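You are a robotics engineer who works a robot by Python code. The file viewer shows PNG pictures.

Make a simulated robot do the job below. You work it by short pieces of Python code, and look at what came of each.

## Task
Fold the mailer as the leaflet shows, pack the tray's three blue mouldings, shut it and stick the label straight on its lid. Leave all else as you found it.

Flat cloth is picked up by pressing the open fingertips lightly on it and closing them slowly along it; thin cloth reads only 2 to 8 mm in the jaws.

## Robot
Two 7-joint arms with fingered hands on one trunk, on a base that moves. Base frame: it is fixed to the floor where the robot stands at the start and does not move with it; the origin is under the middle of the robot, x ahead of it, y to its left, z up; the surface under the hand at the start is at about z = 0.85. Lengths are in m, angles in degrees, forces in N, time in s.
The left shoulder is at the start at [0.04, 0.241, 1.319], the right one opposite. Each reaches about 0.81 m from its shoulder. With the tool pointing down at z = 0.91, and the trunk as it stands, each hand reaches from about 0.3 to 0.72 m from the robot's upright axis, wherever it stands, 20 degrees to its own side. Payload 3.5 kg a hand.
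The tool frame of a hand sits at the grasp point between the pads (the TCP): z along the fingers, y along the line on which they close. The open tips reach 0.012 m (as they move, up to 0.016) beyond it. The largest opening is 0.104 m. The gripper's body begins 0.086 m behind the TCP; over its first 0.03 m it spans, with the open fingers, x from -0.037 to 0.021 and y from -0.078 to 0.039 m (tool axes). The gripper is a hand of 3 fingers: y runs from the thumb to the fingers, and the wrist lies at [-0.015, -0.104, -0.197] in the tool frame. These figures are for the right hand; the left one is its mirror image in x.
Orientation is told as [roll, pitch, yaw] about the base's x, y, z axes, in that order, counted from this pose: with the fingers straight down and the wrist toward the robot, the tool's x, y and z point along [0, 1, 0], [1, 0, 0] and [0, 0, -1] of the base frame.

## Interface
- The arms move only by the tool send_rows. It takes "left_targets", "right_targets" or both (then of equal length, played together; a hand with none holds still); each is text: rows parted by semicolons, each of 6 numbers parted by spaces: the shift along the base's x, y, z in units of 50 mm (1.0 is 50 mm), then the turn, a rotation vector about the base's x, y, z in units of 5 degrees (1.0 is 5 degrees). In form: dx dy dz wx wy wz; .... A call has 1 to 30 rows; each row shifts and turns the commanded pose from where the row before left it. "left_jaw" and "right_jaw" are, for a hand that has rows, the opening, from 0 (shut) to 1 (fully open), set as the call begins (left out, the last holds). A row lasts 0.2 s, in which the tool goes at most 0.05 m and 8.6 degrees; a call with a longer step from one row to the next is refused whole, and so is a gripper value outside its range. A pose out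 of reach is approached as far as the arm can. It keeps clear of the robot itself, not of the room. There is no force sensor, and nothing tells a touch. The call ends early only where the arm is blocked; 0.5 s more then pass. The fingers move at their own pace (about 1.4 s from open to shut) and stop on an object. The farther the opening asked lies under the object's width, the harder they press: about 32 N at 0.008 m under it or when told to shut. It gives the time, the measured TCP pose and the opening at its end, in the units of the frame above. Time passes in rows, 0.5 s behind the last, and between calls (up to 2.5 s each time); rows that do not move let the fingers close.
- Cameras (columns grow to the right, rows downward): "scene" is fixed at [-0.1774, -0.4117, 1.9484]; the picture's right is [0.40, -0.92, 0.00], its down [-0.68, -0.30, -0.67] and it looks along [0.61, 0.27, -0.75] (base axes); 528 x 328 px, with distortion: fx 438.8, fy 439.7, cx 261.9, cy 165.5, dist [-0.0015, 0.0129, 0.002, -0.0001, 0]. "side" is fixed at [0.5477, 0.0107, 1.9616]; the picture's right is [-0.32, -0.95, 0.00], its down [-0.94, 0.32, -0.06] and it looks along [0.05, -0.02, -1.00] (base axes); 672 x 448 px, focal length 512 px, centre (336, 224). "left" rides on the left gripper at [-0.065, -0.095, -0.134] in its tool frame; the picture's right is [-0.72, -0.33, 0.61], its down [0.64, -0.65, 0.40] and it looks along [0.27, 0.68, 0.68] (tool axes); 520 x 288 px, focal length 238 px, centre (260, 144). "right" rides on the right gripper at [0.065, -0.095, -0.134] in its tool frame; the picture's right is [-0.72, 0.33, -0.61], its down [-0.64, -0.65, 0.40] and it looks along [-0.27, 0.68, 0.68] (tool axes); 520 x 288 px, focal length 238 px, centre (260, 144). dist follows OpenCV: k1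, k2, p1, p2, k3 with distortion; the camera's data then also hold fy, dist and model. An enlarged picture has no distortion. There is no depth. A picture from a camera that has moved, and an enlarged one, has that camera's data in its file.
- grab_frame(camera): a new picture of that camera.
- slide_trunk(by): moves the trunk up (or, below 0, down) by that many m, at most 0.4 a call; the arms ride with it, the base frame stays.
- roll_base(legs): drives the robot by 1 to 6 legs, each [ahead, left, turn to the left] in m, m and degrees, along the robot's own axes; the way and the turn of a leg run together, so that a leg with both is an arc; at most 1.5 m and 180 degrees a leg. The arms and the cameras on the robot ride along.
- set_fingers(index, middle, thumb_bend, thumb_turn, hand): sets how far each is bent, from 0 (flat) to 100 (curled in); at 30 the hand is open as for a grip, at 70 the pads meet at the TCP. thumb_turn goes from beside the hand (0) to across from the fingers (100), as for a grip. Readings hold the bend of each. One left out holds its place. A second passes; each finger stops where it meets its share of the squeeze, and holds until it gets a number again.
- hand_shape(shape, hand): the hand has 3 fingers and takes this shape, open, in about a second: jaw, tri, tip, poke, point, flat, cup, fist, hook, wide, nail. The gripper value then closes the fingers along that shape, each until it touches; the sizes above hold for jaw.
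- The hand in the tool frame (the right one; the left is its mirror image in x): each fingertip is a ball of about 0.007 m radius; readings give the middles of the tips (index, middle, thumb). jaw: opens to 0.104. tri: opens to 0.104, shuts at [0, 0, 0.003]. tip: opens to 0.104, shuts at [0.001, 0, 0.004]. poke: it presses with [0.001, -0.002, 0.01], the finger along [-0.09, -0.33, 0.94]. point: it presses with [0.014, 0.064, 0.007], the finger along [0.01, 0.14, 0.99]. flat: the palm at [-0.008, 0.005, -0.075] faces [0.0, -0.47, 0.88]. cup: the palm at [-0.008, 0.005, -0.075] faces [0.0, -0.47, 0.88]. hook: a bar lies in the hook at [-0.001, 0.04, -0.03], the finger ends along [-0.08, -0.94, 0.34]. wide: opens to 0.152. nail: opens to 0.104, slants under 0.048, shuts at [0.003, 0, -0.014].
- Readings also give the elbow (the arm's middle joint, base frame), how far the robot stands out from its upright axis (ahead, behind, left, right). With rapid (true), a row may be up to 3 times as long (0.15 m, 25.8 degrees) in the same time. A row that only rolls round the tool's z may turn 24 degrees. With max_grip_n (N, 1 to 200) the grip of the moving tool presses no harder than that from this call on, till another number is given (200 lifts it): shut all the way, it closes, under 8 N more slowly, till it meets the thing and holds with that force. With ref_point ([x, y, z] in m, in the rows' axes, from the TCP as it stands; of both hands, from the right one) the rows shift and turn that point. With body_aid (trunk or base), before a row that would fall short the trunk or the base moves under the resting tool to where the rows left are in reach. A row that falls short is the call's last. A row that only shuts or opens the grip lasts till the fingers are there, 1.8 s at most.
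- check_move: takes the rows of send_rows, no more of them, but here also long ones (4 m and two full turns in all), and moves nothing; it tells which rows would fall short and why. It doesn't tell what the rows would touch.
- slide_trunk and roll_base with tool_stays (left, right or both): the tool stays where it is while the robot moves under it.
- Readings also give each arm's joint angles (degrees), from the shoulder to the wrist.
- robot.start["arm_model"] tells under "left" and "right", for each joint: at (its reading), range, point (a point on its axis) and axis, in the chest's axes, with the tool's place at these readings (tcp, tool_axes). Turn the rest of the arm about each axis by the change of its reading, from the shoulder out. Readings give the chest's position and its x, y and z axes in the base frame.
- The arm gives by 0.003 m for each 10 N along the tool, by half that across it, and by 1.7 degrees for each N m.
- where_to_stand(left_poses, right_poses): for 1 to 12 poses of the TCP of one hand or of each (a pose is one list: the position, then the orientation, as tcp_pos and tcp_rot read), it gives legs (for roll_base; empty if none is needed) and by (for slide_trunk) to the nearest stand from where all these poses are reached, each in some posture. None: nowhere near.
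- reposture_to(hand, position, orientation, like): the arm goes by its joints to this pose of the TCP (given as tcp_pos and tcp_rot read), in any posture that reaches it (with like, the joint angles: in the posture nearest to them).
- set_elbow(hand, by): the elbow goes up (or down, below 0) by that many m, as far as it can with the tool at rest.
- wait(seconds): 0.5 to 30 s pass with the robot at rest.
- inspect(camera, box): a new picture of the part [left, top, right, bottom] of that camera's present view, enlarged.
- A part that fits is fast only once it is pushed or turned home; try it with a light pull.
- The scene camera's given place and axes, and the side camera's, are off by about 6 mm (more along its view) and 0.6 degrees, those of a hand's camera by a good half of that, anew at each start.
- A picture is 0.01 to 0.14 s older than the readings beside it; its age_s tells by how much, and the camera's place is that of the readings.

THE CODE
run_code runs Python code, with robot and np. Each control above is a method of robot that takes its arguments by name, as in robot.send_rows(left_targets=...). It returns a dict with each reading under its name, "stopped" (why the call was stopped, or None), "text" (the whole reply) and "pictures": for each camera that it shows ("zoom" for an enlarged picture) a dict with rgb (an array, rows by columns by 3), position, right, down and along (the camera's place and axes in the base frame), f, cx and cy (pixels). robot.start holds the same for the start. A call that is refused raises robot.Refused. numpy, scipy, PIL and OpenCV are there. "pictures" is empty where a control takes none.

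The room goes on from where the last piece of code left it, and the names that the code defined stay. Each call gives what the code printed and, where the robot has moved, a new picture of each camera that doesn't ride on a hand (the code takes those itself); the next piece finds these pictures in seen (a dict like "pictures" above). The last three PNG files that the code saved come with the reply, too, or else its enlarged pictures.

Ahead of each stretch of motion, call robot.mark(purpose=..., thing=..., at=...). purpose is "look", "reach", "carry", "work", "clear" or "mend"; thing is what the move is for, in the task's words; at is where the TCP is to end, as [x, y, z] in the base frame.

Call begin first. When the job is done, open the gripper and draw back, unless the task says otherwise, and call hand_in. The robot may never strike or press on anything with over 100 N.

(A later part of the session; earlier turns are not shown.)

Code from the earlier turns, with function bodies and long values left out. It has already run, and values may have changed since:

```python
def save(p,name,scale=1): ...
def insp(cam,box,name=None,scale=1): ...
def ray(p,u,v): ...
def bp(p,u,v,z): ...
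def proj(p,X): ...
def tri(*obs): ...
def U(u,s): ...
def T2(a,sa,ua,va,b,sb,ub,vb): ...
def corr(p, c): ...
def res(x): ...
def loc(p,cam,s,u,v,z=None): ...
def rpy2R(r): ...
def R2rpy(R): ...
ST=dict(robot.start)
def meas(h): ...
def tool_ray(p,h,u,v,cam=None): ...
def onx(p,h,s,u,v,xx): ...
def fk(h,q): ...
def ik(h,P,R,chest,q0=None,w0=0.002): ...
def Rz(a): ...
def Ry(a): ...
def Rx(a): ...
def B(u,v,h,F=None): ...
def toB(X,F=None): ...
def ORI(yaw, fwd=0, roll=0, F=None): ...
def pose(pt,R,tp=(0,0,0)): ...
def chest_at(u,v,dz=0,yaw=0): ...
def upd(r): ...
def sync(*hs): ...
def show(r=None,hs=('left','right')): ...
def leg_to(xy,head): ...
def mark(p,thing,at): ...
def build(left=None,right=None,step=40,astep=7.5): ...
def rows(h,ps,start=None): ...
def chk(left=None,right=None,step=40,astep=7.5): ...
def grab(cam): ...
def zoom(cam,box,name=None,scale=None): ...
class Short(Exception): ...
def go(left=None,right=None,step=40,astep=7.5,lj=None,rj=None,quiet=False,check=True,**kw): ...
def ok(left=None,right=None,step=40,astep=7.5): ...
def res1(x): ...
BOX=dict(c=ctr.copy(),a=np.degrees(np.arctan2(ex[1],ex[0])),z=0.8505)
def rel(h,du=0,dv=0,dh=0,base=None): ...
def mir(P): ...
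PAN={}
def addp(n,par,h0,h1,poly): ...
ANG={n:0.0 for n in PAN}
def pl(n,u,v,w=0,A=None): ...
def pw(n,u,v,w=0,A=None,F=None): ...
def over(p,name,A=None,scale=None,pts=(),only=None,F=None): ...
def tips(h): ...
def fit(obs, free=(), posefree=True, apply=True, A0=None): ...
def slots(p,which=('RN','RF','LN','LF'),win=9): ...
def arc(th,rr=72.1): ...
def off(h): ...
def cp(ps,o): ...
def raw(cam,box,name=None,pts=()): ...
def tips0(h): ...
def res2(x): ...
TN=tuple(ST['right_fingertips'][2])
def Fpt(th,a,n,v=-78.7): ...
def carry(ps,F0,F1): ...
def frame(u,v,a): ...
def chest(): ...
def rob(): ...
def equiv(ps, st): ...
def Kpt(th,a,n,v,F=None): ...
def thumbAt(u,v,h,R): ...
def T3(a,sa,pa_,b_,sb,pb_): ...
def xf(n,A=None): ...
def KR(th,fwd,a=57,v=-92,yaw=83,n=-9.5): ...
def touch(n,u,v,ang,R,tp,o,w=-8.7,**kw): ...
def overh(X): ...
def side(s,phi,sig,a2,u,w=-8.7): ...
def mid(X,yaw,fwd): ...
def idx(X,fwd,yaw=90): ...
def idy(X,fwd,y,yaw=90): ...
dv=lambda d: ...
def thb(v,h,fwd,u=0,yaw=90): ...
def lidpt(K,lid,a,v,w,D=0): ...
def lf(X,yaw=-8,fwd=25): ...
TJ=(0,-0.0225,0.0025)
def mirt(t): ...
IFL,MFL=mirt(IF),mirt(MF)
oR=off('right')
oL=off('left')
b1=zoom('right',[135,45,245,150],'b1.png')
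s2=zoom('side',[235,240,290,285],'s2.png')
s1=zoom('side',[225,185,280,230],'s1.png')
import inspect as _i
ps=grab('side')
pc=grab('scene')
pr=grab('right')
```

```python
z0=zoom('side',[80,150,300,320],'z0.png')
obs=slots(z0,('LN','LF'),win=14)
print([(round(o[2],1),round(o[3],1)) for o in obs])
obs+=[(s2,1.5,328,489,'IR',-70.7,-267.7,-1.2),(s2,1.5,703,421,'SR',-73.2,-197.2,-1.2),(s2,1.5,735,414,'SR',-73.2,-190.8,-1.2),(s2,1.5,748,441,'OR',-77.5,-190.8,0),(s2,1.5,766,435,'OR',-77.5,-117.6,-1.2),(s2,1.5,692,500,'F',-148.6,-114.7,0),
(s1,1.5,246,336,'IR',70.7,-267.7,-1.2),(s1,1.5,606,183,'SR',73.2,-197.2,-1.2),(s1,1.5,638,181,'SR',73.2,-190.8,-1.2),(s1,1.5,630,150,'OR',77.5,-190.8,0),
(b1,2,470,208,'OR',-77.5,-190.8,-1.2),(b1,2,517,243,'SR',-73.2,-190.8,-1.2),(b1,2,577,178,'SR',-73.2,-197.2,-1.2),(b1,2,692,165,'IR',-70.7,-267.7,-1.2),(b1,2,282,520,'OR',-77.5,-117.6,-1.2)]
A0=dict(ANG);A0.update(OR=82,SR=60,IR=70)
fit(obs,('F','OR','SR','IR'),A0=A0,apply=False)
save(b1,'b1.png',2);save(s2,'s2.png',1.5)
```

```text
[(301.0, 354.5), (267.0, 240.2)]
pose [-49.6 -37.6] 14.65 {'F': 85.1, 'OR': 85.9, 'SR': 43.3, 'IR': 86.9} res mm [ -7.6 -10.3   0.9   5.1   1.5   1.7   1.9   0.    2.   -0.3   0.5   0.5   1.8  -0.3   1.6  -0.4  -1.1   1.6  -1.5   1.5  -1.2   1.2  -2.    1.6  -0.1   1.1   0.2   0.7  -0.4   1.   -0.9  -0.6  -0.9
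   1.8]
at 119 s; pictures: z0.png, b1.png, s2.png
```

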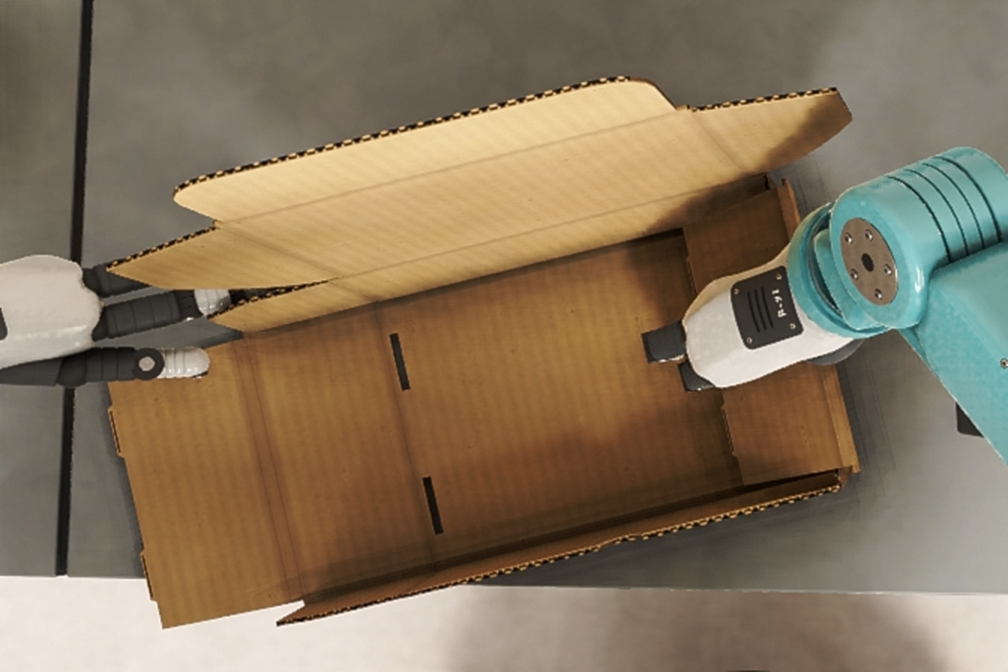

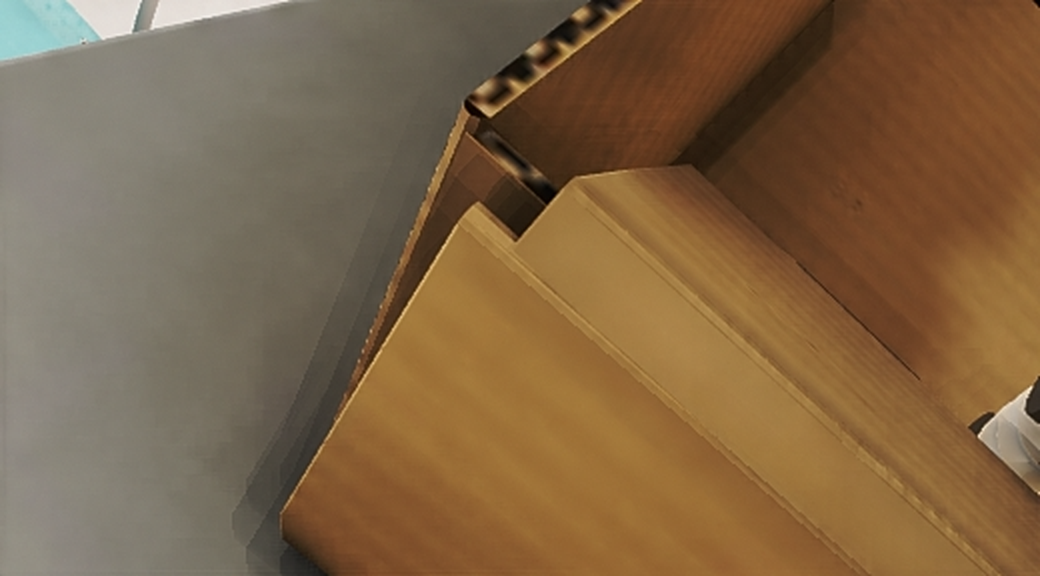

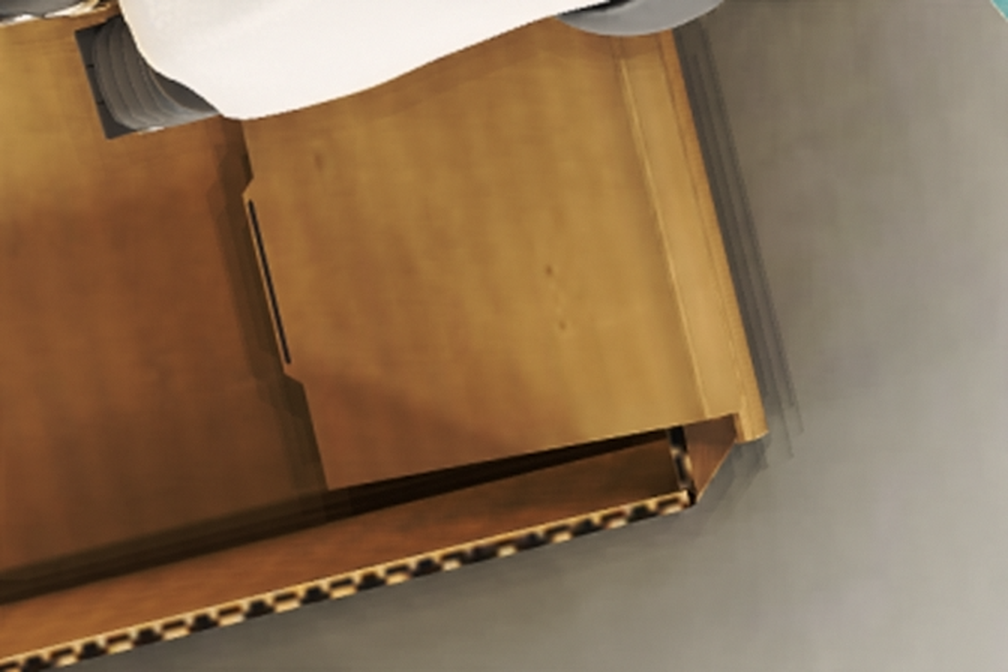

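```python
obs=obs[2:]+[(z0,1.5,400,362,'base',40.4,111.2,0.6),(z0,1.5,432,505,'base',-40.4,111.2,0.6),(z0,1.5,163,628,'IL',-70.7,267.7,1.2),(z0,1.5,277,624,'FeL',-143.4,162.6,0)][:3]
fit(obs,('F','OR','SR','IR'),A0=A0,apply=True)
over(b1,'o1.png',only=('OR','SR','IR','F','FeR','base'))
t1=zoom('right',[230,90,300,135],'t1.png')
t2=zoom('side',[228,240,258,270],'t2.png')
```

```text
pose [-47.3 -36.3] 13.49 {'F': 84.8, 'OR': 84.9, 'SR': 50.1, 'IR': 81.2} res mm [ 0.1  0.7  0.3  0.2  0.9 -0.1 -0.6  0.6 -0.4 -0.  -0.7  0.2  0.2 -0.1 -0.2  1.   0.5  0.6 -0.1  1.   0.6  0.7  0.9  0.3  0.4  0.6  0.4  0.2  0.8  0.5  0.3 -0.5  0.6  0.1  0.4  0.1]
at 119 s; pictures: o1.png, t1.png, t2.png
```

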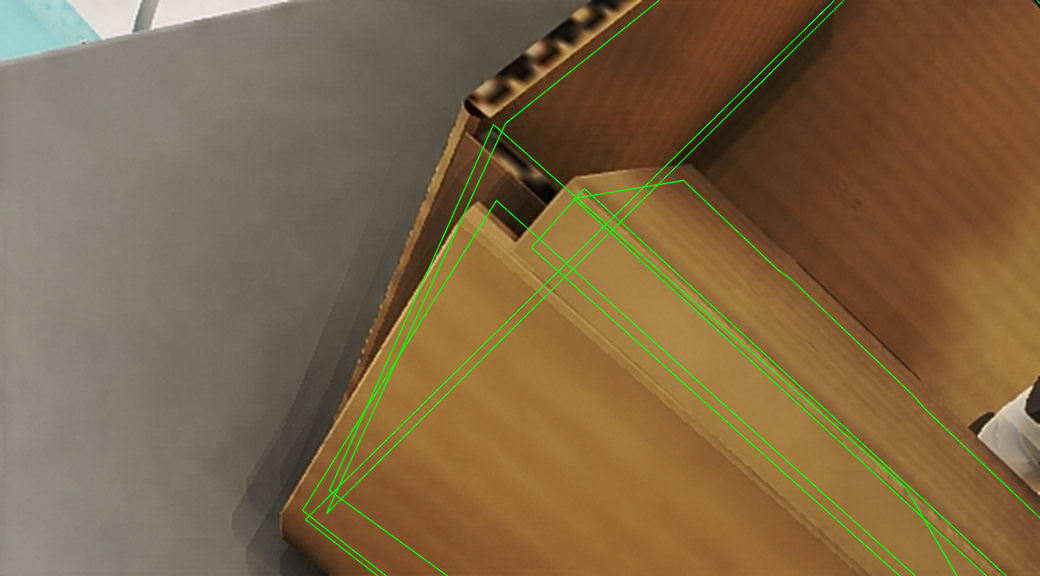

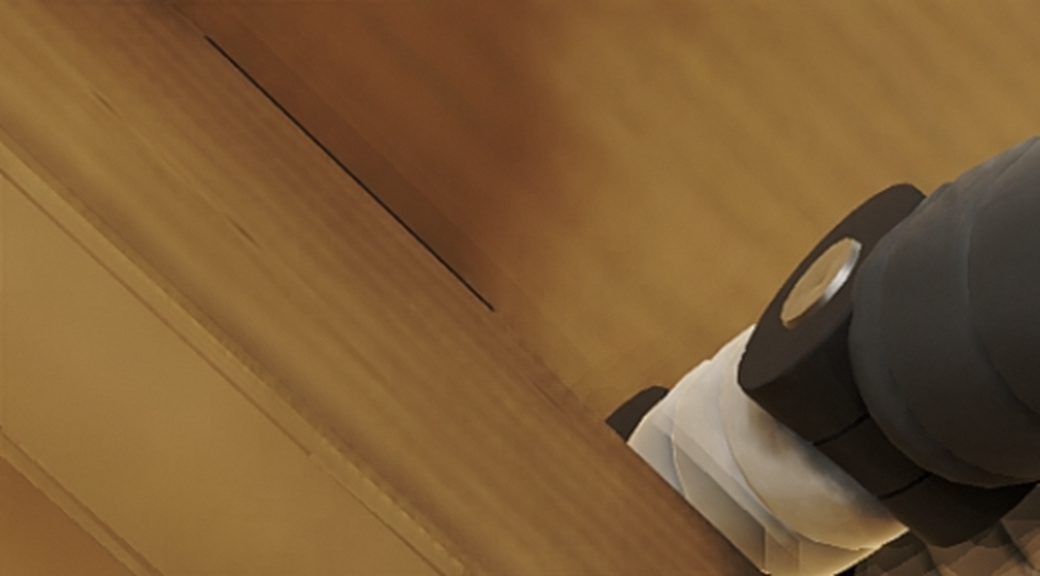

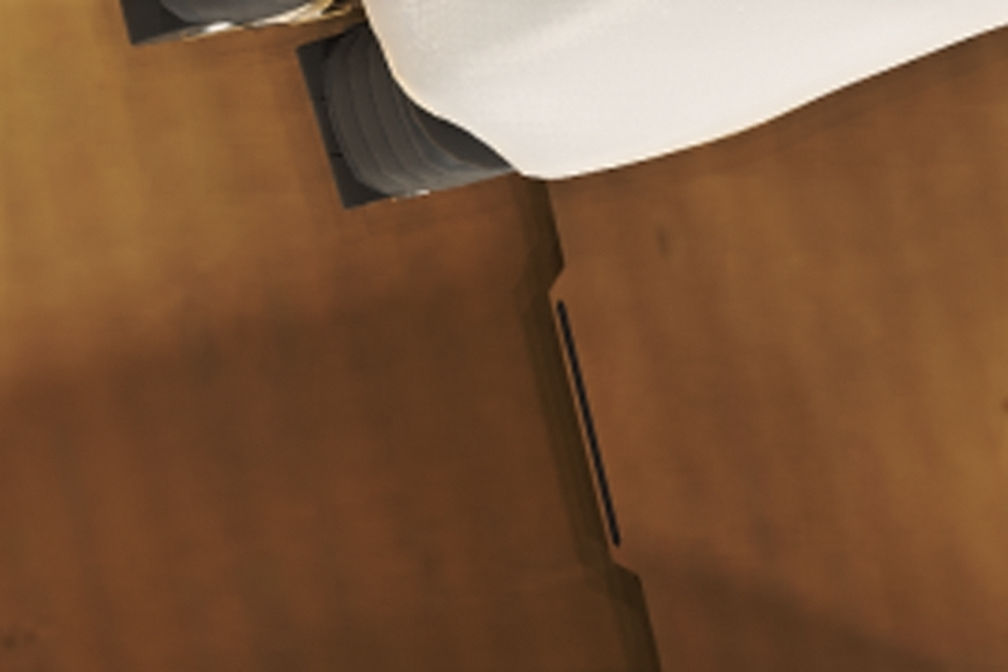

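```python
for k,v in list(globals().items()):
    if isinstance(v,dict) and 'rgb' in v and 'position' in v:
        print(k,v['rgb'].shape,round(v['f']),np.round(toB(v['position'])), v.get('time'), )
    elif isinstance(v,dict) and 'pictures' in v and v['pictures']:
        print(k,'reply',list(v['pictures']), v.get('time'))
import os,glob
print(sorted([(round(os.path.getmtime(f))%100000,f) for f in glob.glob('*.png')])[-25:], os.getcwd())
```

```text
r2 reply ['zoom'] None
r3 reply ['zoom'] None
p (448, 672, 3) 1530 [ -68. -244. 1111.] None
S0 (448, 672, 3) 512 [ -68. -244. 1111.] None
C0 (328, 528, 3) 439 [-755. -726. 1098.] None
pa (448, 672, 3) 1913 [ -68. -244. 1111.] None
pb (448, 672, 3) 1913 [ -68. -244. 1111.] None
pc (328, 528, 3) 439 [-757. -725. 1098.] None
pd_ (448, 672, 3) 1530 [ -68. -244. 1111.] None
L0 (288, 520, 3) 238 [-374.  -57.  318.] None
R0 (288, 520, 3) 238 [-237. -188.  357.] None
La (288, 520, 3) 415 [-374.  -57.  318.] None
Ra (288, 520, 3) 381 [-237. -188.  357.] None
Lb (288, 520, 3) 623 [-374.  -57.  318.] None
c (328, 528, 3) 848 [-757. -725. 1098.] None
_ (328, 528, 3) 2622 [-755. -725. 1096.] None
ST reply ['scene', 'right', 'left', 'side'] None
f1 (288, 520, 3) 1054 [-237. -188.  357.] None
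f2 (288, 520, 3) 939 [-237. -188.  357.] None
f4 (328, 528, 3) 1697 [-755. -726. 1098.] None
f3 (448, 672, 3) 2468 [ -68. -244. 1111.] None
ps (448, 672, 3) 512 [ -69. -243. 1112.] None
R1 (288, 520, 3) 238 [-71. 129. 256.] None
sd (448, 672, 3) 918 [ -69. -243. 1112.] None
R1raw (288, 520, 3) 238 [-70. 130. 256.] None
L2 (288, 520, 3) 238 [-43. 212. 188.] None
R2 (288, 520, 3) 238 [-272.   -4.  181.] None
t2 (448, 672, 3) 7652 [ -69. -243. 1112.] None
t3 (288, 520, 3) 914 [-272.   -4.  181.] None
t4 (328, 528, 3) 2405 [-756. -725. 1095.] None
R3 (288, 520, 3) 238 [-277.  -12.   50.] None
a (288, 520, 3) 238 [ 21. 352. 143.] None
b (288, 520, 3) 238 [ -64. -198.  157.] None
a0 (288, 520, 3) 761 [-224.   -1.  119.] None
k1 (328, 528, 3) 3206 [-755. -726. 1098.] None
k2 (288, 520, 3) 1142 [-210.   -3.  143.] None
k3 (288, 520, 3) 346 [ 18. 158. 148.] None
k (288, 520, 3) 346 [ 18. 158. 148.] None
sdr (448, 672, 3) 835 [ -68. -244. 1111.] None
scr (328, 528, 3) 1374 [-755. -726. 1098.] None
c1 (328, 528, 3) 1374 [-757. -725. 1098.] None
s1 (448, 672, 3) 5101 [ -69. -243. 1112.] None
b1 (288, 520, 3) 653 [ -64. -198.  157.] None
s2 (448, 672, 3) 5101 [ -69. -243. 1112.] None
b2 (288, 520, 3) 1088 [-128. -117.  183.] None
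b3 (288, 520, 3) 914 [-128. -117.  183.] None
pr (288, 520, 3) 238 [ -64. -198.  157.] None
z0 (448, 672, 3) 1350 [ -69. -243. 1112.] None
t1 (288, 520, 3) 1523 [ -64. -198.  157.] None
[(23726, 'R2.png'), (23739, 't3.png'), (23740, 't4.png'), (23796, 'edge.png'), (23843, 'R3.png'), (24142, 'k1.png'), (24143, 'k2.png'), (24144, 'k3.png'), (24475, 'c1.png'), (26024, 'b2.png'), (26025, 'b3.png'), (26162, 'c.png'), (26302, 's.png'), (26303, 'a.png'), (26305, 'b.png'), (26367, 's1.png'), (26440, 'a_scene.png'), (26440, 'a_side.png'), (26441, 'a_right.png'), (26457, 'b1.png'), (26457, 'z0.png'), (26458, 's2.png'), (26473, 'o1.png'), (26474, 't1.png'), (26475, 't2.png')] /workdir/runs/start0
at 119 s; pictures: none, as the robot has not moved
```

View /workdir/runs/start0/a.png

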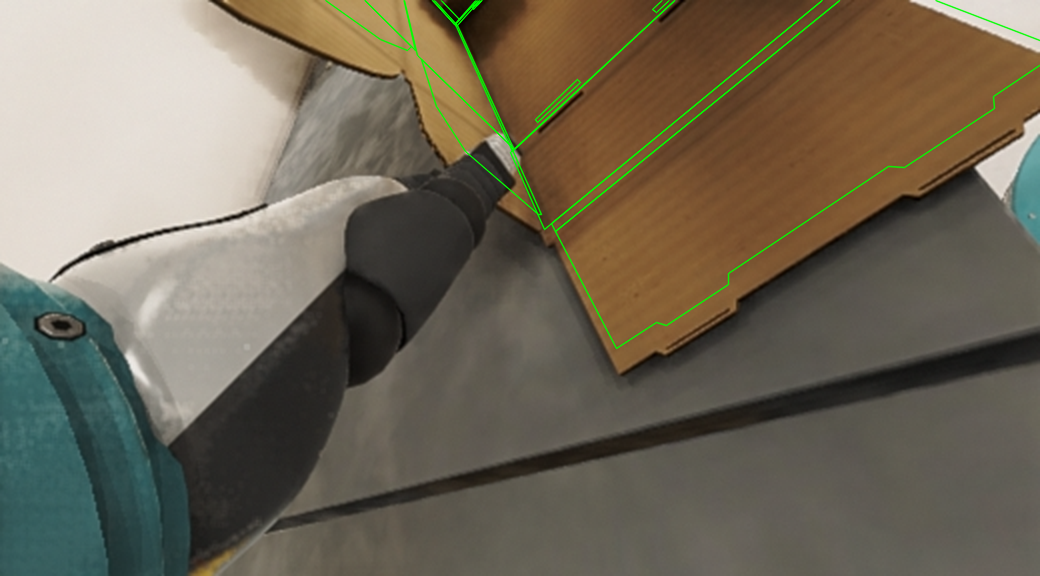

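```python
pl_=grab('left');save(pl_,'l.png',2)
z=zoom('side',[398,78,452,118],'lf5.png')
z=zoom('scene',[315,130,375,180],'lf5b.png')
print(ST['text'][:1800])
```

```text
t: 0.0
left_tcp_pos: [0.3531, 0.2893, 1.0335]
left_tcp_rot: [0.1, -0.1, 0.0]
left_finger_gap: 0.1035
left_shape: jaw
left_bend: [30.0, 30.0, 30.0, 97.0]
left_fingertips: [[-0.0061, 0.0581, 0.0031], [0.0114, 0.0587, 0.0043], [0.0001, -0.0588, 0.003]]
left_joint angles: [-1.3, 31.5, 4.5, 143.8, 26.6, -98.4, 22.7]
left_elbow: [0.0506, 0.4017, 1.0593]
right_tcp_pos: [0.4791, 0.0183, 1.0732]
right_tcp_rot: [0.0, 0.1, 0.0]
right_finger_gap: 0.1034
right_shape: jaw
right_bend: [30.0, 30.0, 30.0, 97.0]
right_fingertips: [[0.006, 0.0592, 0.0035], [-0.0113, 0.0591, 0.0045], [-0.0003, -0.059, 0.0015]]
right_joint angles: [78.3, 11.6, -82.9, 100.2, 39.3, -93.3, 83.7]
right_elbow: [0.332, -0.2761, 1.244]
trunk travel left (down, up): [-0.414, 0.34]
robot x, y, heading: [-0.0003, -0.002, 0.1]
stands out: [0.555, 0.24, 0.471, 0.326]
chest position: [0.0194, -0.0008, 1.3203]
chest axes: [[0.9985, 0.0, -0.0545], [0.0, 1.0, 0.0], [0.0545, 0.0, 0.9985]]
at 119 s; pictures: l.png, lf5.png, lf5b.png
```

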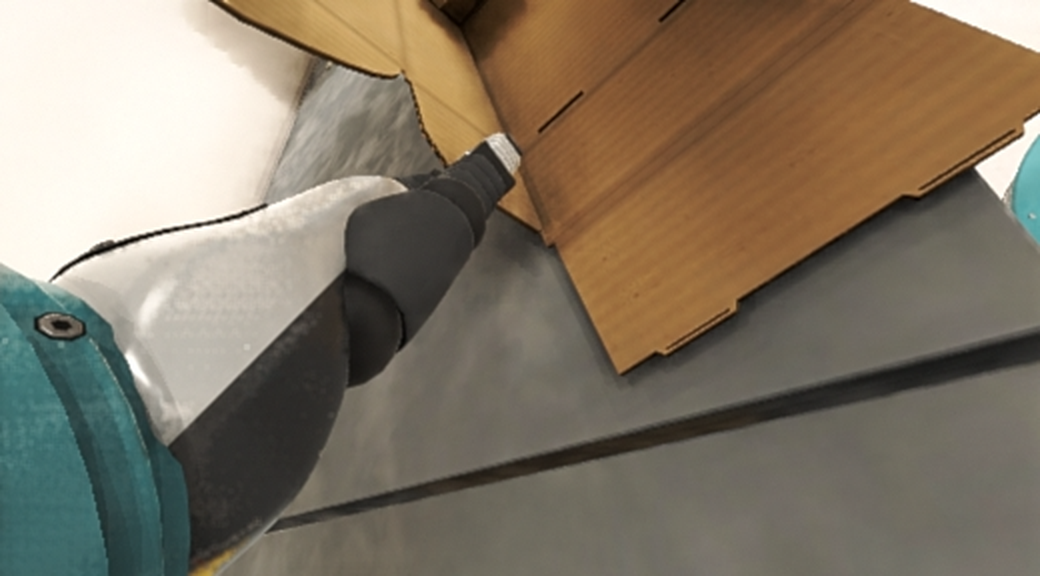

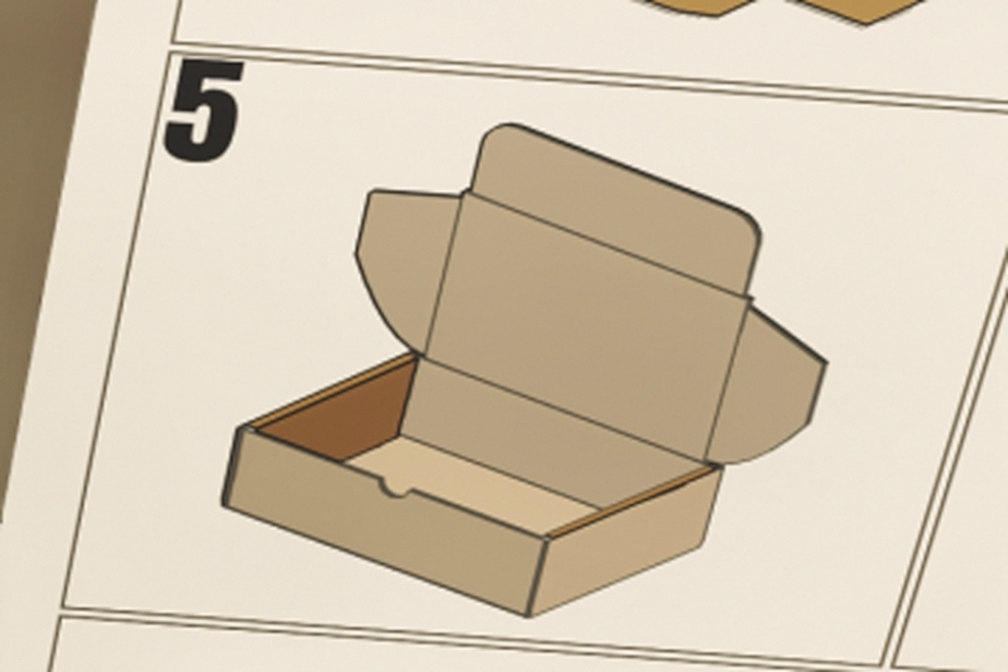

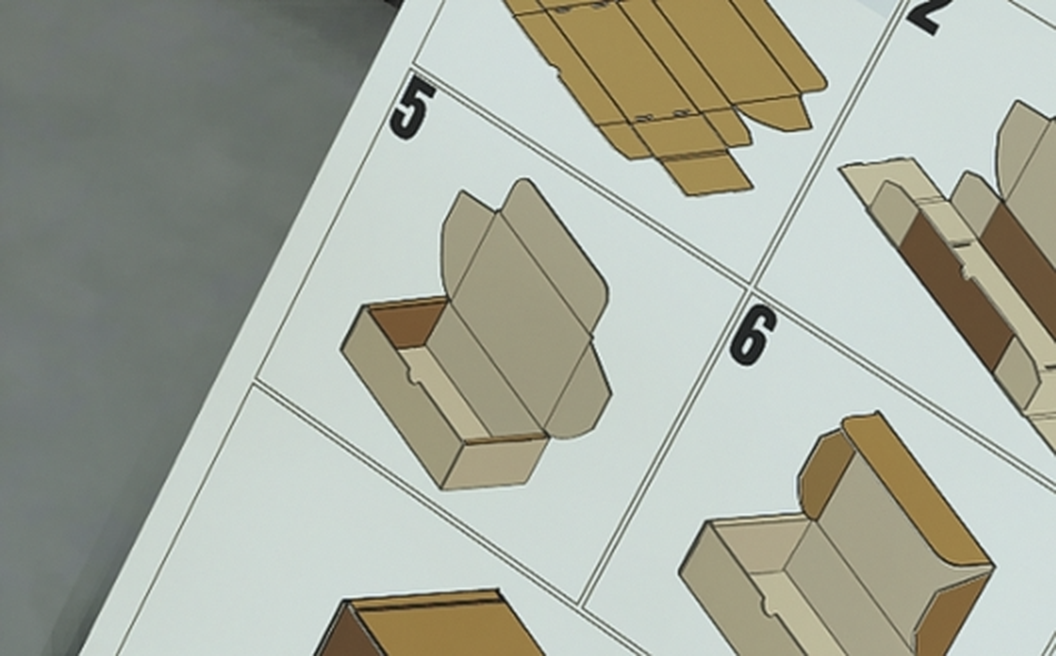

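```python
ta=zoom('left',[315,145,385,185],'ta.png')
tb=zoom('left',[250,35,320,75],'tb.png')
tc=zoom('left',[445,55,520,100],'tc.png')
```

```text
at 119 s; pictures: ta.png, tb.png, tc.png
```

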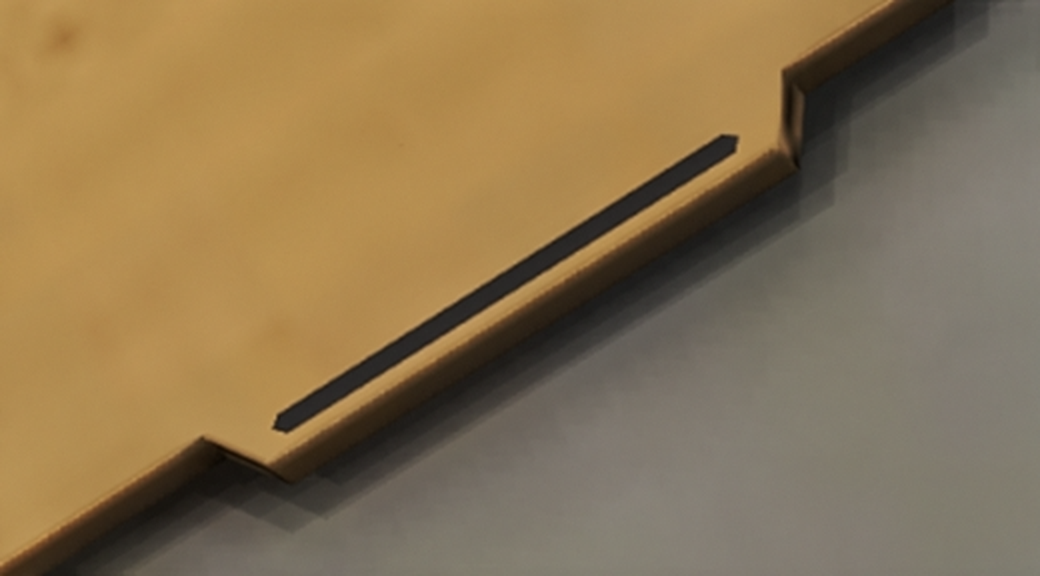

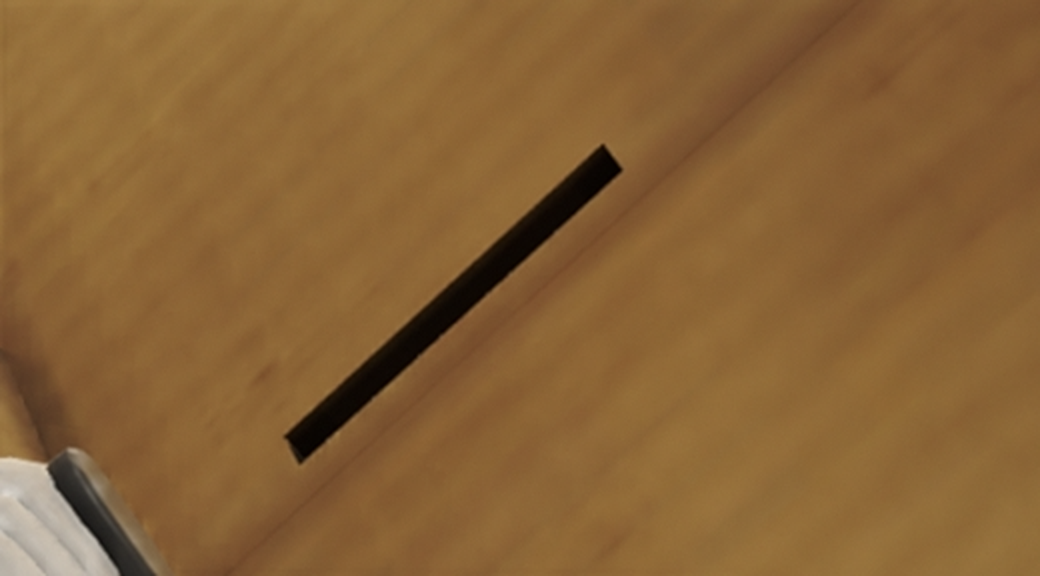

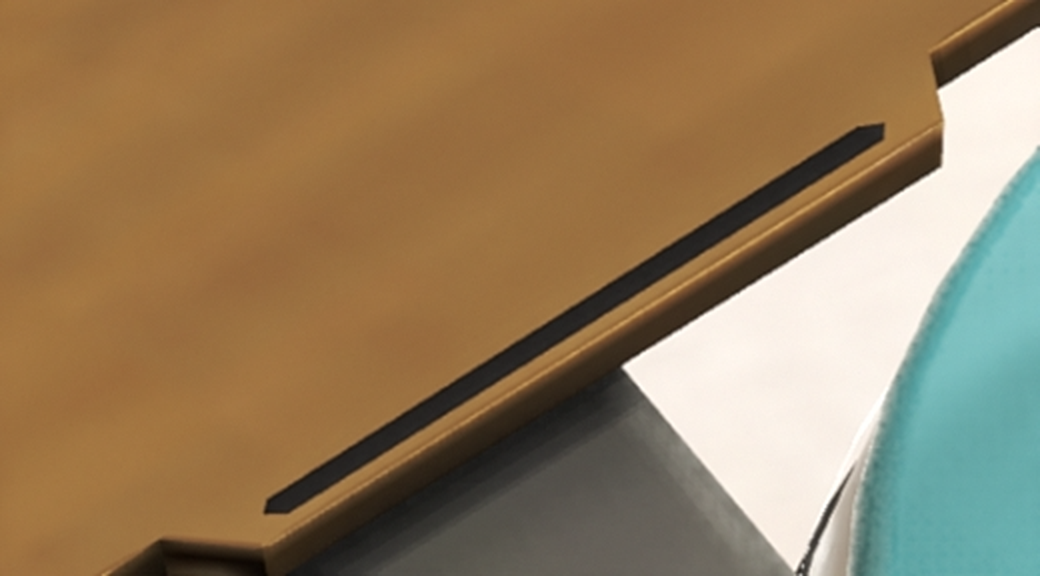

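```python
def camrel(h,p):
    P,R=meas(h);return dict(pos=R.T@(np.array(p['position'])-P),**{k:R.T@np.array(p[k]) for k in('right','down','along')})
CR={'left':camrel('left',pl_),'right':camrel('right',pr)}
def vcam(h,ps):
    c=CR[h];P,R=ps;return dict(position=P+R@c['pos'],f=238,cx=260,cy=144,**{k:R@c[k] for k in('right','down','along')})
print(IFL,MFL,oL,oR,TJ,TN)
show()
for yaw,fwd in((-90,2),(-90,12),(-90,20),(-97,15),(-85,15)):
    ps_=pose(B(84,126,55),ORI(yaw,fwd),IFL);c=vcam('left',ps_)
    print(yaw,fwd,'cam',np.round(toB(c['position'])),'foot',[np.round(proj(c,B(u,-110,2.4))).tolist() for u in(-40,40)],'top',np.round(proj(c,B(-40,-110,75))),'thumb',np.round(toB(ps_[0]+ps_[1]@np.array(ST['left_fingertips'][2]))),'wrist',np.round(toB(ps_[0]+ps_[1]@np.array([.015,-.104,-.197]))),ok(left=[ps_])[:1])
for roll in(-30,-25,25,30):
    ps_=pose(B(10,-114,20),ORI(90,0,roll));print(roll,'wrist',np.round(toB(ps_[0]+ps_[1]@np.array([-.015,-.104,-.197]))),ok(right=[ps_])[:2])
print([j['range'] for j in robot.start['arm_model']['right']['joints']] if 'joints' in robot.start['arm_model']['right'] else robot.start['arm_model']['right'])
```

```text
(-0.0116, 0.0961, -0.0241) (0.0109, 0.1066, -0.0195) [-0.00302037 -0.00087011  0.00264   ] [0.00224568 0.0004622  0.0013    ] (0, -0.0225, 0.0025) (0.0012, -0.0253, -0.0141)
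left tcp [ 94.5 257.7   7.9] gap 0.0  err(meas-cmd) [-3.  -0.8 -0. ] mm 0.4 deg q [ 50  48 -49  83  90 -62 -52]
    tips [[92.2, 161.2, 36.5], [115.8, 154.4, 31.0], [60.2, 199.1, 57.0]] [0.0, 0.0, 70.0, 0.0]
right tcp [   1.2 -102.8   16. ] gap 0.0809  err(meas-cmd) [2.6 0.5 5.3] mm 0.8 deg q [  85   29 -100   68  122  -61  -80]
    tips [[-5.8, -53.9, 10.1], [11.5, -54.6, 10.5], [1.3, -153.2, 15.5]] [38.0, 39.0, 39.0, 98.0]
-90 2 cam [ 33. 321. 163.] foot [[274.0, -11.0], [240.0, 27.0]] top [244. -54.] thumb [ 55. 166.  76.] wrist [111. 332. 221.] ['every row is in reach']
-90 12 cam [ 33. 337. 127.] foot [[291.0, 10.0], [257.0, 46.0]] top [262. -28.] thumb [ 56. 169.  69.] wrist [111. 358. 183.] ['every row is in reach']
-90 20 cam [ 33. 345.  97.] foot [[303.0, 26.0], [270.0, 60.0]] top [276. -10.] thumb [ 55. 171.  63.] wrist [111. 373. 149.] ['every row is in reach']
-97 15 cam [ 59. 345. 116.] foot [[281.0, 29.0], [251.0, 62.0]] top [253.  -6.] thumb [ 61. 173.  67.] wrist [139. 359. 170.] ['every row is in reach']
-85 15 cam [ 14. 335. 116.] foot [[307.0, 7.0], [271.0, 43.0]] top [278. -32.] thumb [ 52. 167.  67.] wrist [ 90. 365. 170.] ['every row is in reach']
-30 wrist [ -76. -218.  198.] ['every row is in reach']
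-25 wrist [ -60. -218.  205.] ['every row is in reach']
25 wrist [ 107. -218.  192.] ['right hand would fall short: row 4 (row 4: the arm is stretched; short by 0.005 m and 6.0 degrees; the last pose is in reach with the trunk moved by -0.15 m; with body_aid the robot looks for a place from which the rows are in rea']
30 wrist [ 121. -218.  183.] ['right hand would fall short: row 4, 5 (row 4: the arm is stretched; short by 0.004 m and 6.0 degrees; the last pose is in reach with the trunk moved by -0.2 m; with body_aid the robot looks for a place from which the rows are in r']
{'at': [78.27, 11.59, -82.88, 100.21, 39.33, -93.33, 83.69], 'range': [[-66.0, 170.0], [-23.0, 147.0], [-147.0, 147.0], [2.0, 144.0], [-164.0, 164.0], [-115.0, 115.0], [-172.0, 172.0]], 'point': [[0.02, -0.1735, 0.0], [0.02, -0.2405, 0.0], [0.1068, -0.2587, -0.018], [0.3156, -0.2732, -0.0577], [0.348, -0.1855, -0.0527], [0.3569, 0.0024, -0.031], [0.3923, 0.0023, -0.073]], 'axis': [[0.0, -1.0, 0.0], [-0.2033, 0.0, -0.9791], [0.9592, -0.2008, -0.1991], [0.1773, -0.1214, 0.9766], [0.0468, 0.9923, 0.1149], [0.7602, -0.11, 0.6403], [0.6442, -0.0005, -0.7649]], 'slides': [False, False, False, False, False, False, False], 'tcp': [0.4719, 0.0174, -0.2223], 'tool_axes': [[0.0003, 1.0, -0.0004], [0.9985, -0.0003, 0.0542], [0.0542, -0.0004, -0.9985]]}
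at 119 s; pictures: scene, side
```

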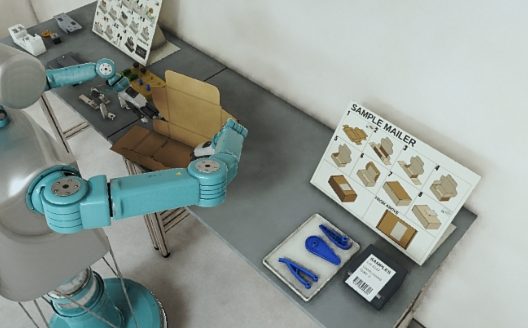

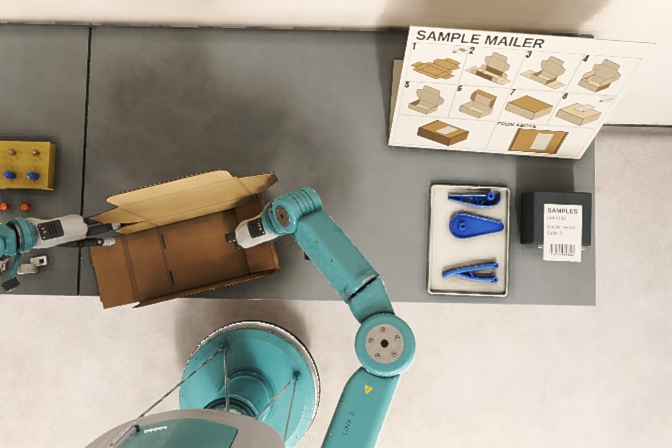

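```python
oL=np.array([-0.003,-0.0009,0.0005]);oR=np.array([0.0015,0.0005,0.0015])
def li(u,v,h,yaw=-88,fwd=18): return cp(pose(B(u,v,h),ORI(yaw,fwd),IFL),oL)
L1=[li(98,143,49,-87,10),li(97,126,55)]
L2=[li(90,126,55),li(84,126,55)]
Rp=cp(pose(B(8,-112,18.5),ORI(90,0)),oR)
mark('reach','mailer back wall',L1[-1][0])
go(left=L1,step=25)
mark('mend','mailer right inner flap',Rp[0])
go(left=L2+[None]*5,right=[Rp]+[Rp]*6,rj=0,max_grip_n=200)
la=grab('left');save(la,'l.png',2)
c=proj(la,B(0,-110,20));print(c)
lz=zoom('left',[c[0]-45,max(0,c[1]-25),c[0]+45,max(0,c[1]-25)+55],'lz.png')
rb=grab('right');save(rb,'r.png',2)
```

```text
left tcp [107.6 210.1   1.6] gap 0.0  err(meas-cmd) [-0.9 -1.3 -0.3] mm 0.4 deg q [ 46  39 -42  71 104 -61 -72]
    tips [[99.0, 125.3, 55.1], [122.2, 115.9, 52.3], [69.3, 169.1, 63.8]] [0.0, 0.0, 70.0, 0.0]
left tcp [ 93.6 209.2   2.4] gap 0.0  err(meas-cmd) [-2.  -2.2  0.5] mm 0.4 deg q [ 44  41 -42  76 103 -59 -70]
    tips [[84.9, 124.3, 55.8], [108.2, 114.9, 52.9], [55.2, 168.1, 64.5]] [0.0, 0.0, 70.0, 0.0]
right tcp [   7.8 -113.7   17.9] gap 0.0512  err(meas-cmd) [ 1.2 -1.   0.9] mm 0.5 deg q [ 84  29 -98  63 125 -64 -84]
    tips [[1.4, -67.7, 14.3], [18.5, -87.4, 13.7], [7.9, -142.6, 15.0]] [40.0, 55.0, 53.0, 100.0]
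[280.9707165   27.50642641]
at 122 s; pictures: scene, side, l.png, lz.png, r.png
```

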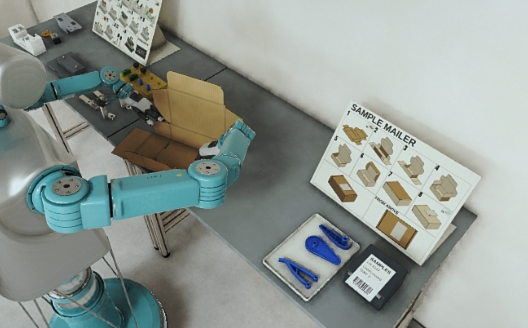

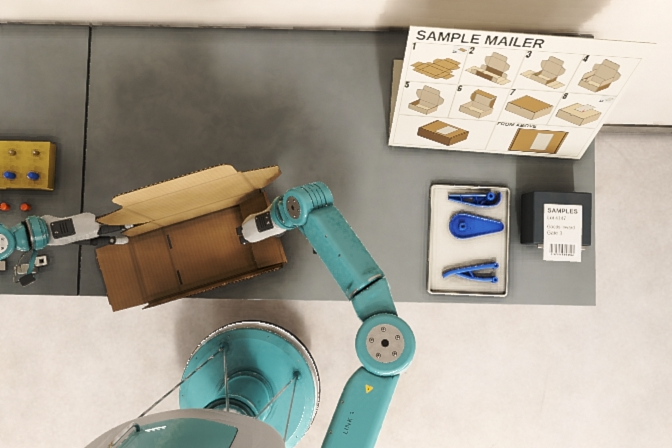

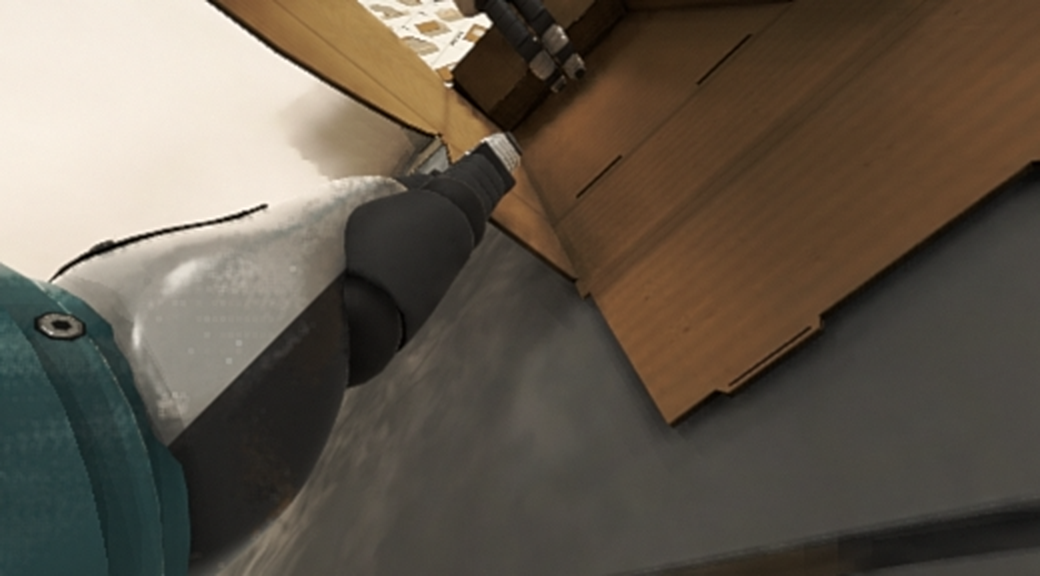

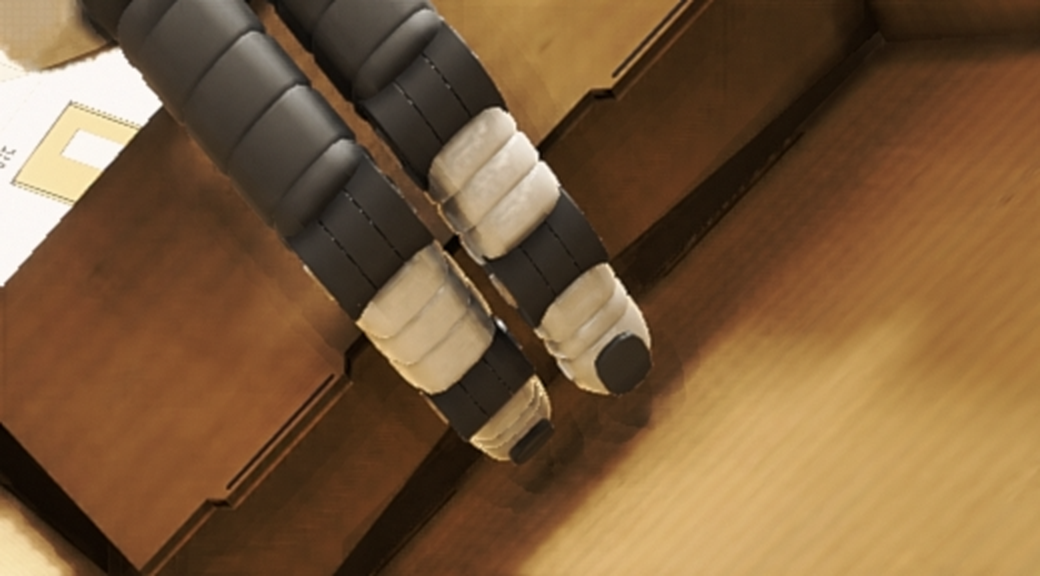

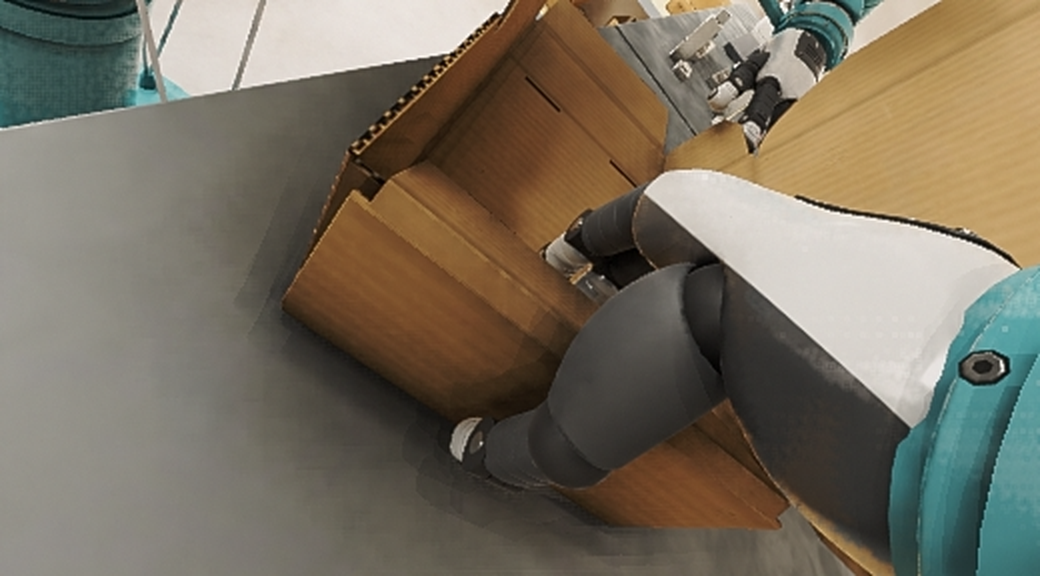

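```python
z0=zoom('side',[80,150,300,320],'z0.png')
rb=grab('right');save(rb,'r.png',2);la=grab('left');save(la,'l.png',2)
show()
```

```text
left tcp [ 93.6 209.2   2.4] gap 0.0  err(meas-cmd) [-2.  -2.2  0.5] mm 0.4 deg q [ 44  41 -42  76 103 -59 -70]
    tips [[84.9, 124.3, 55.8], [108.2, 114.9, 52.9], [55.2, 168.1, 64.5]] [0.0, 0.0, 70.0, 0.0]
right tcp [   7.8 -113.7   17.9] gap 0.0512  err(meas-cmd) [ 1.2 -1.   0.9] mm 0.5 deg q [ 84  29 -98  63 125 -64 -84]
    tips [[1.4, -67.7, 14.3], [18.5, -87.4, 13.7], [7.9, -142.6, 15.0]] [40.0, 55.0, 53.0, 100.0]
at 122 s; pictures: z0.png, r.png, l.png
```

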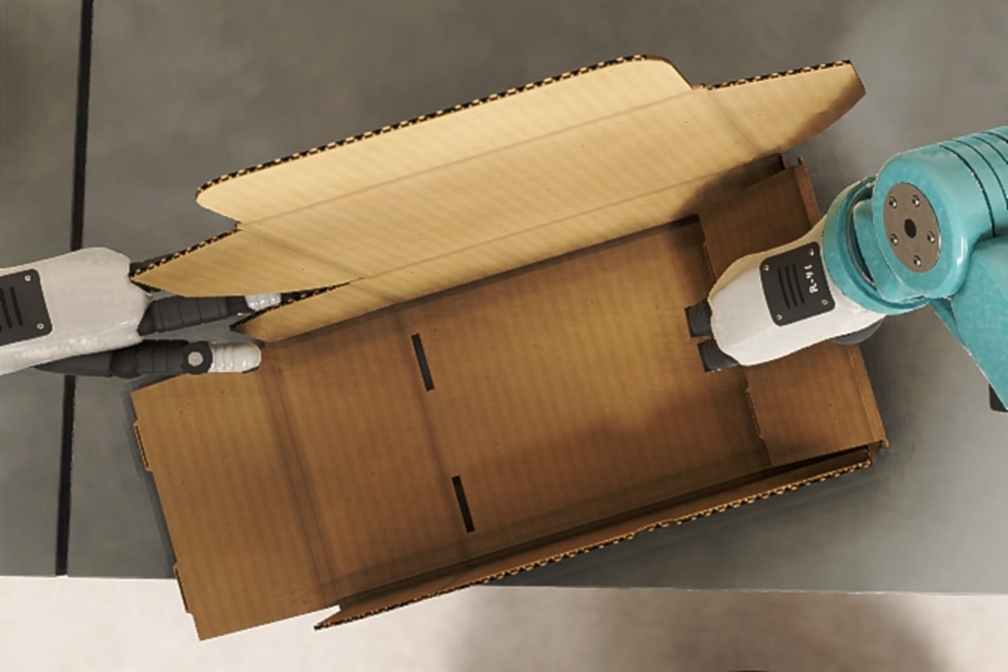

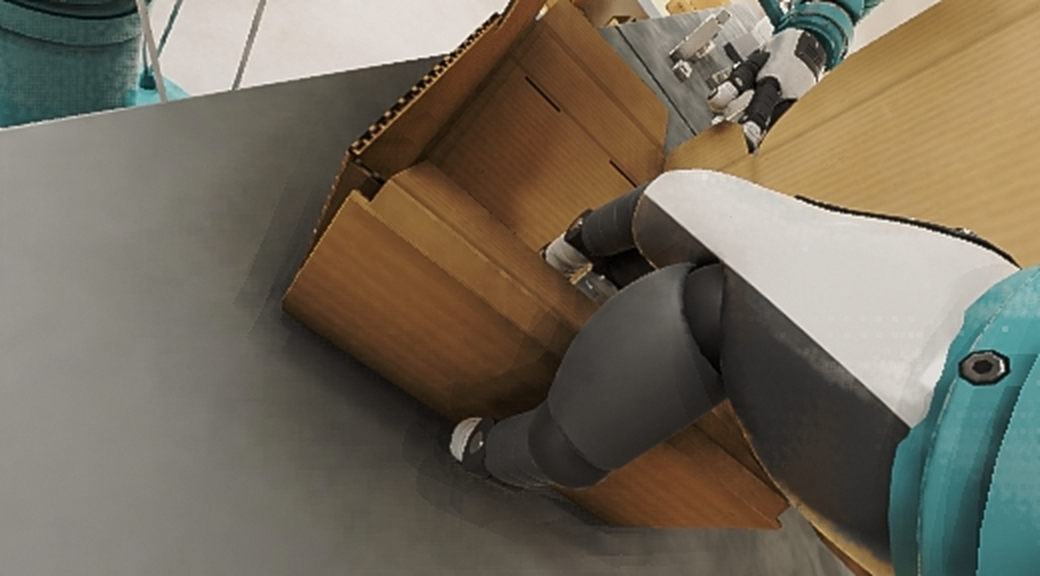

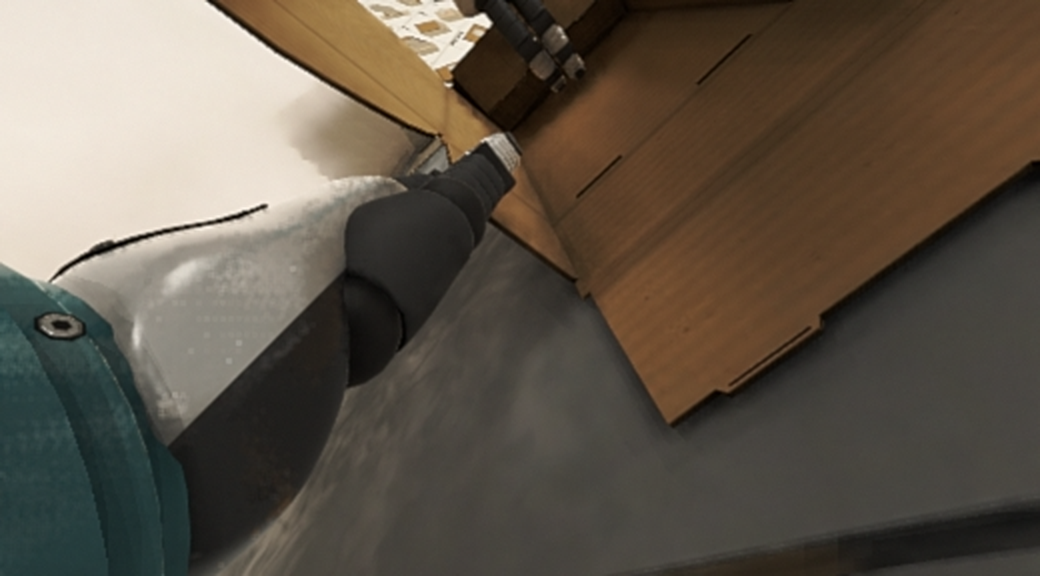

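```python
obs=[(z0,1.5,423,362,'base',40.4,111.2,0.6),(z0,1.5,463,504,'base',-40.4,111.2,0.6),(z0,1.5,200,640,'IL',-70.7,267.7,1.2),(z0,1.5,131,393,'IL',70.7,267.7,1.2),
(z0,1.5,772,466,'IR',-70.7,-267.7,-1.2),(z0,1.5,697,215,'IR',70.7,-267.7,-1.2),(z0,1.5,884,443,'OR',-77.5,-190.8,0),(z0,1.5,800,158,'OR',77.5,-190.8,0),(z0,1.5,871,459,'F',-148.6,-114.7,0),
(z0,1.5,850,62,'DR',269,-170,0),(z0,1.5,131,276,'DL',269,170,0),(z0,1.5,700,87,'lid',298,-106.8,0),(z0,1.5,236,231,'lid',298,106.8,0),(z0,1.5,780,156,'K',149,-114.7,0),
(la,2,672,424,'IL',70.7,267.7,1.2),(la,2,599,177,'base',40.4,111.2,1.2),(la,2,723,60,'base',-40.4,111.2,1.2),(rb,2,282,304,'OR',-77.5,-117.6,-1.2),(rb,2,780,527,'OR',77.5,-190.8,-1.2)]
A0=dict(ANG);A0.update(K=82)
fit(obs,('F','OR','IR','K','lid'),A0=A0)
over(z0,'z0.png');show()
```

```text
pose [-41.7 -49.3] 16.66 {'F': 86.3, 'OR': 84.3, 'IR': 79.4, 'K': 85.5, 'lid': -1.7} res mm [ 0.1  0.4  0.5  0.3  0.8  1.2  0.4 -0.1  0.2  1.2 -0.  -1.3  1.   2.1 -0.1  0.1 -1.   0.3 -0.1  2.1 -0.3  0.9  1.  -0.4  0.2 -2.3 -0.7 -0.3 -0.6  0.2 -1.1 -0.6 -0.1 -0.9  3.1  1.1  1.7 -0.4]
left tcp [103.3 217.8   2.4] gap 0.0  err(meas-cmd) [-2.1 -2.1  0.5] mm 0.4 deg q [ 44  41 -42  76 103 -59 -70]
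    tips [[90.0, 133.5, 55.8], [112.7, 122.8, 52.9], [62.8, 178.8, 64.5]] [0.0, 0.0, 70.0, 0.0]
right tcp [ -0.2 -99.9  17.9] gap 0.0512  err(meas-cmd) [ 1.2 -1.1  0.9] mm 0.5 deg q [ 84  29 -98  63 125 -64 -84]
    tips [[-4.0, -53.7, 14.3], [12.0, -74.2, 13.7], [-1.6, -128.8, 15.0]] [40.0, 55.0, 53.0, 100.0]
at 122 s; pictures: z0.png
```

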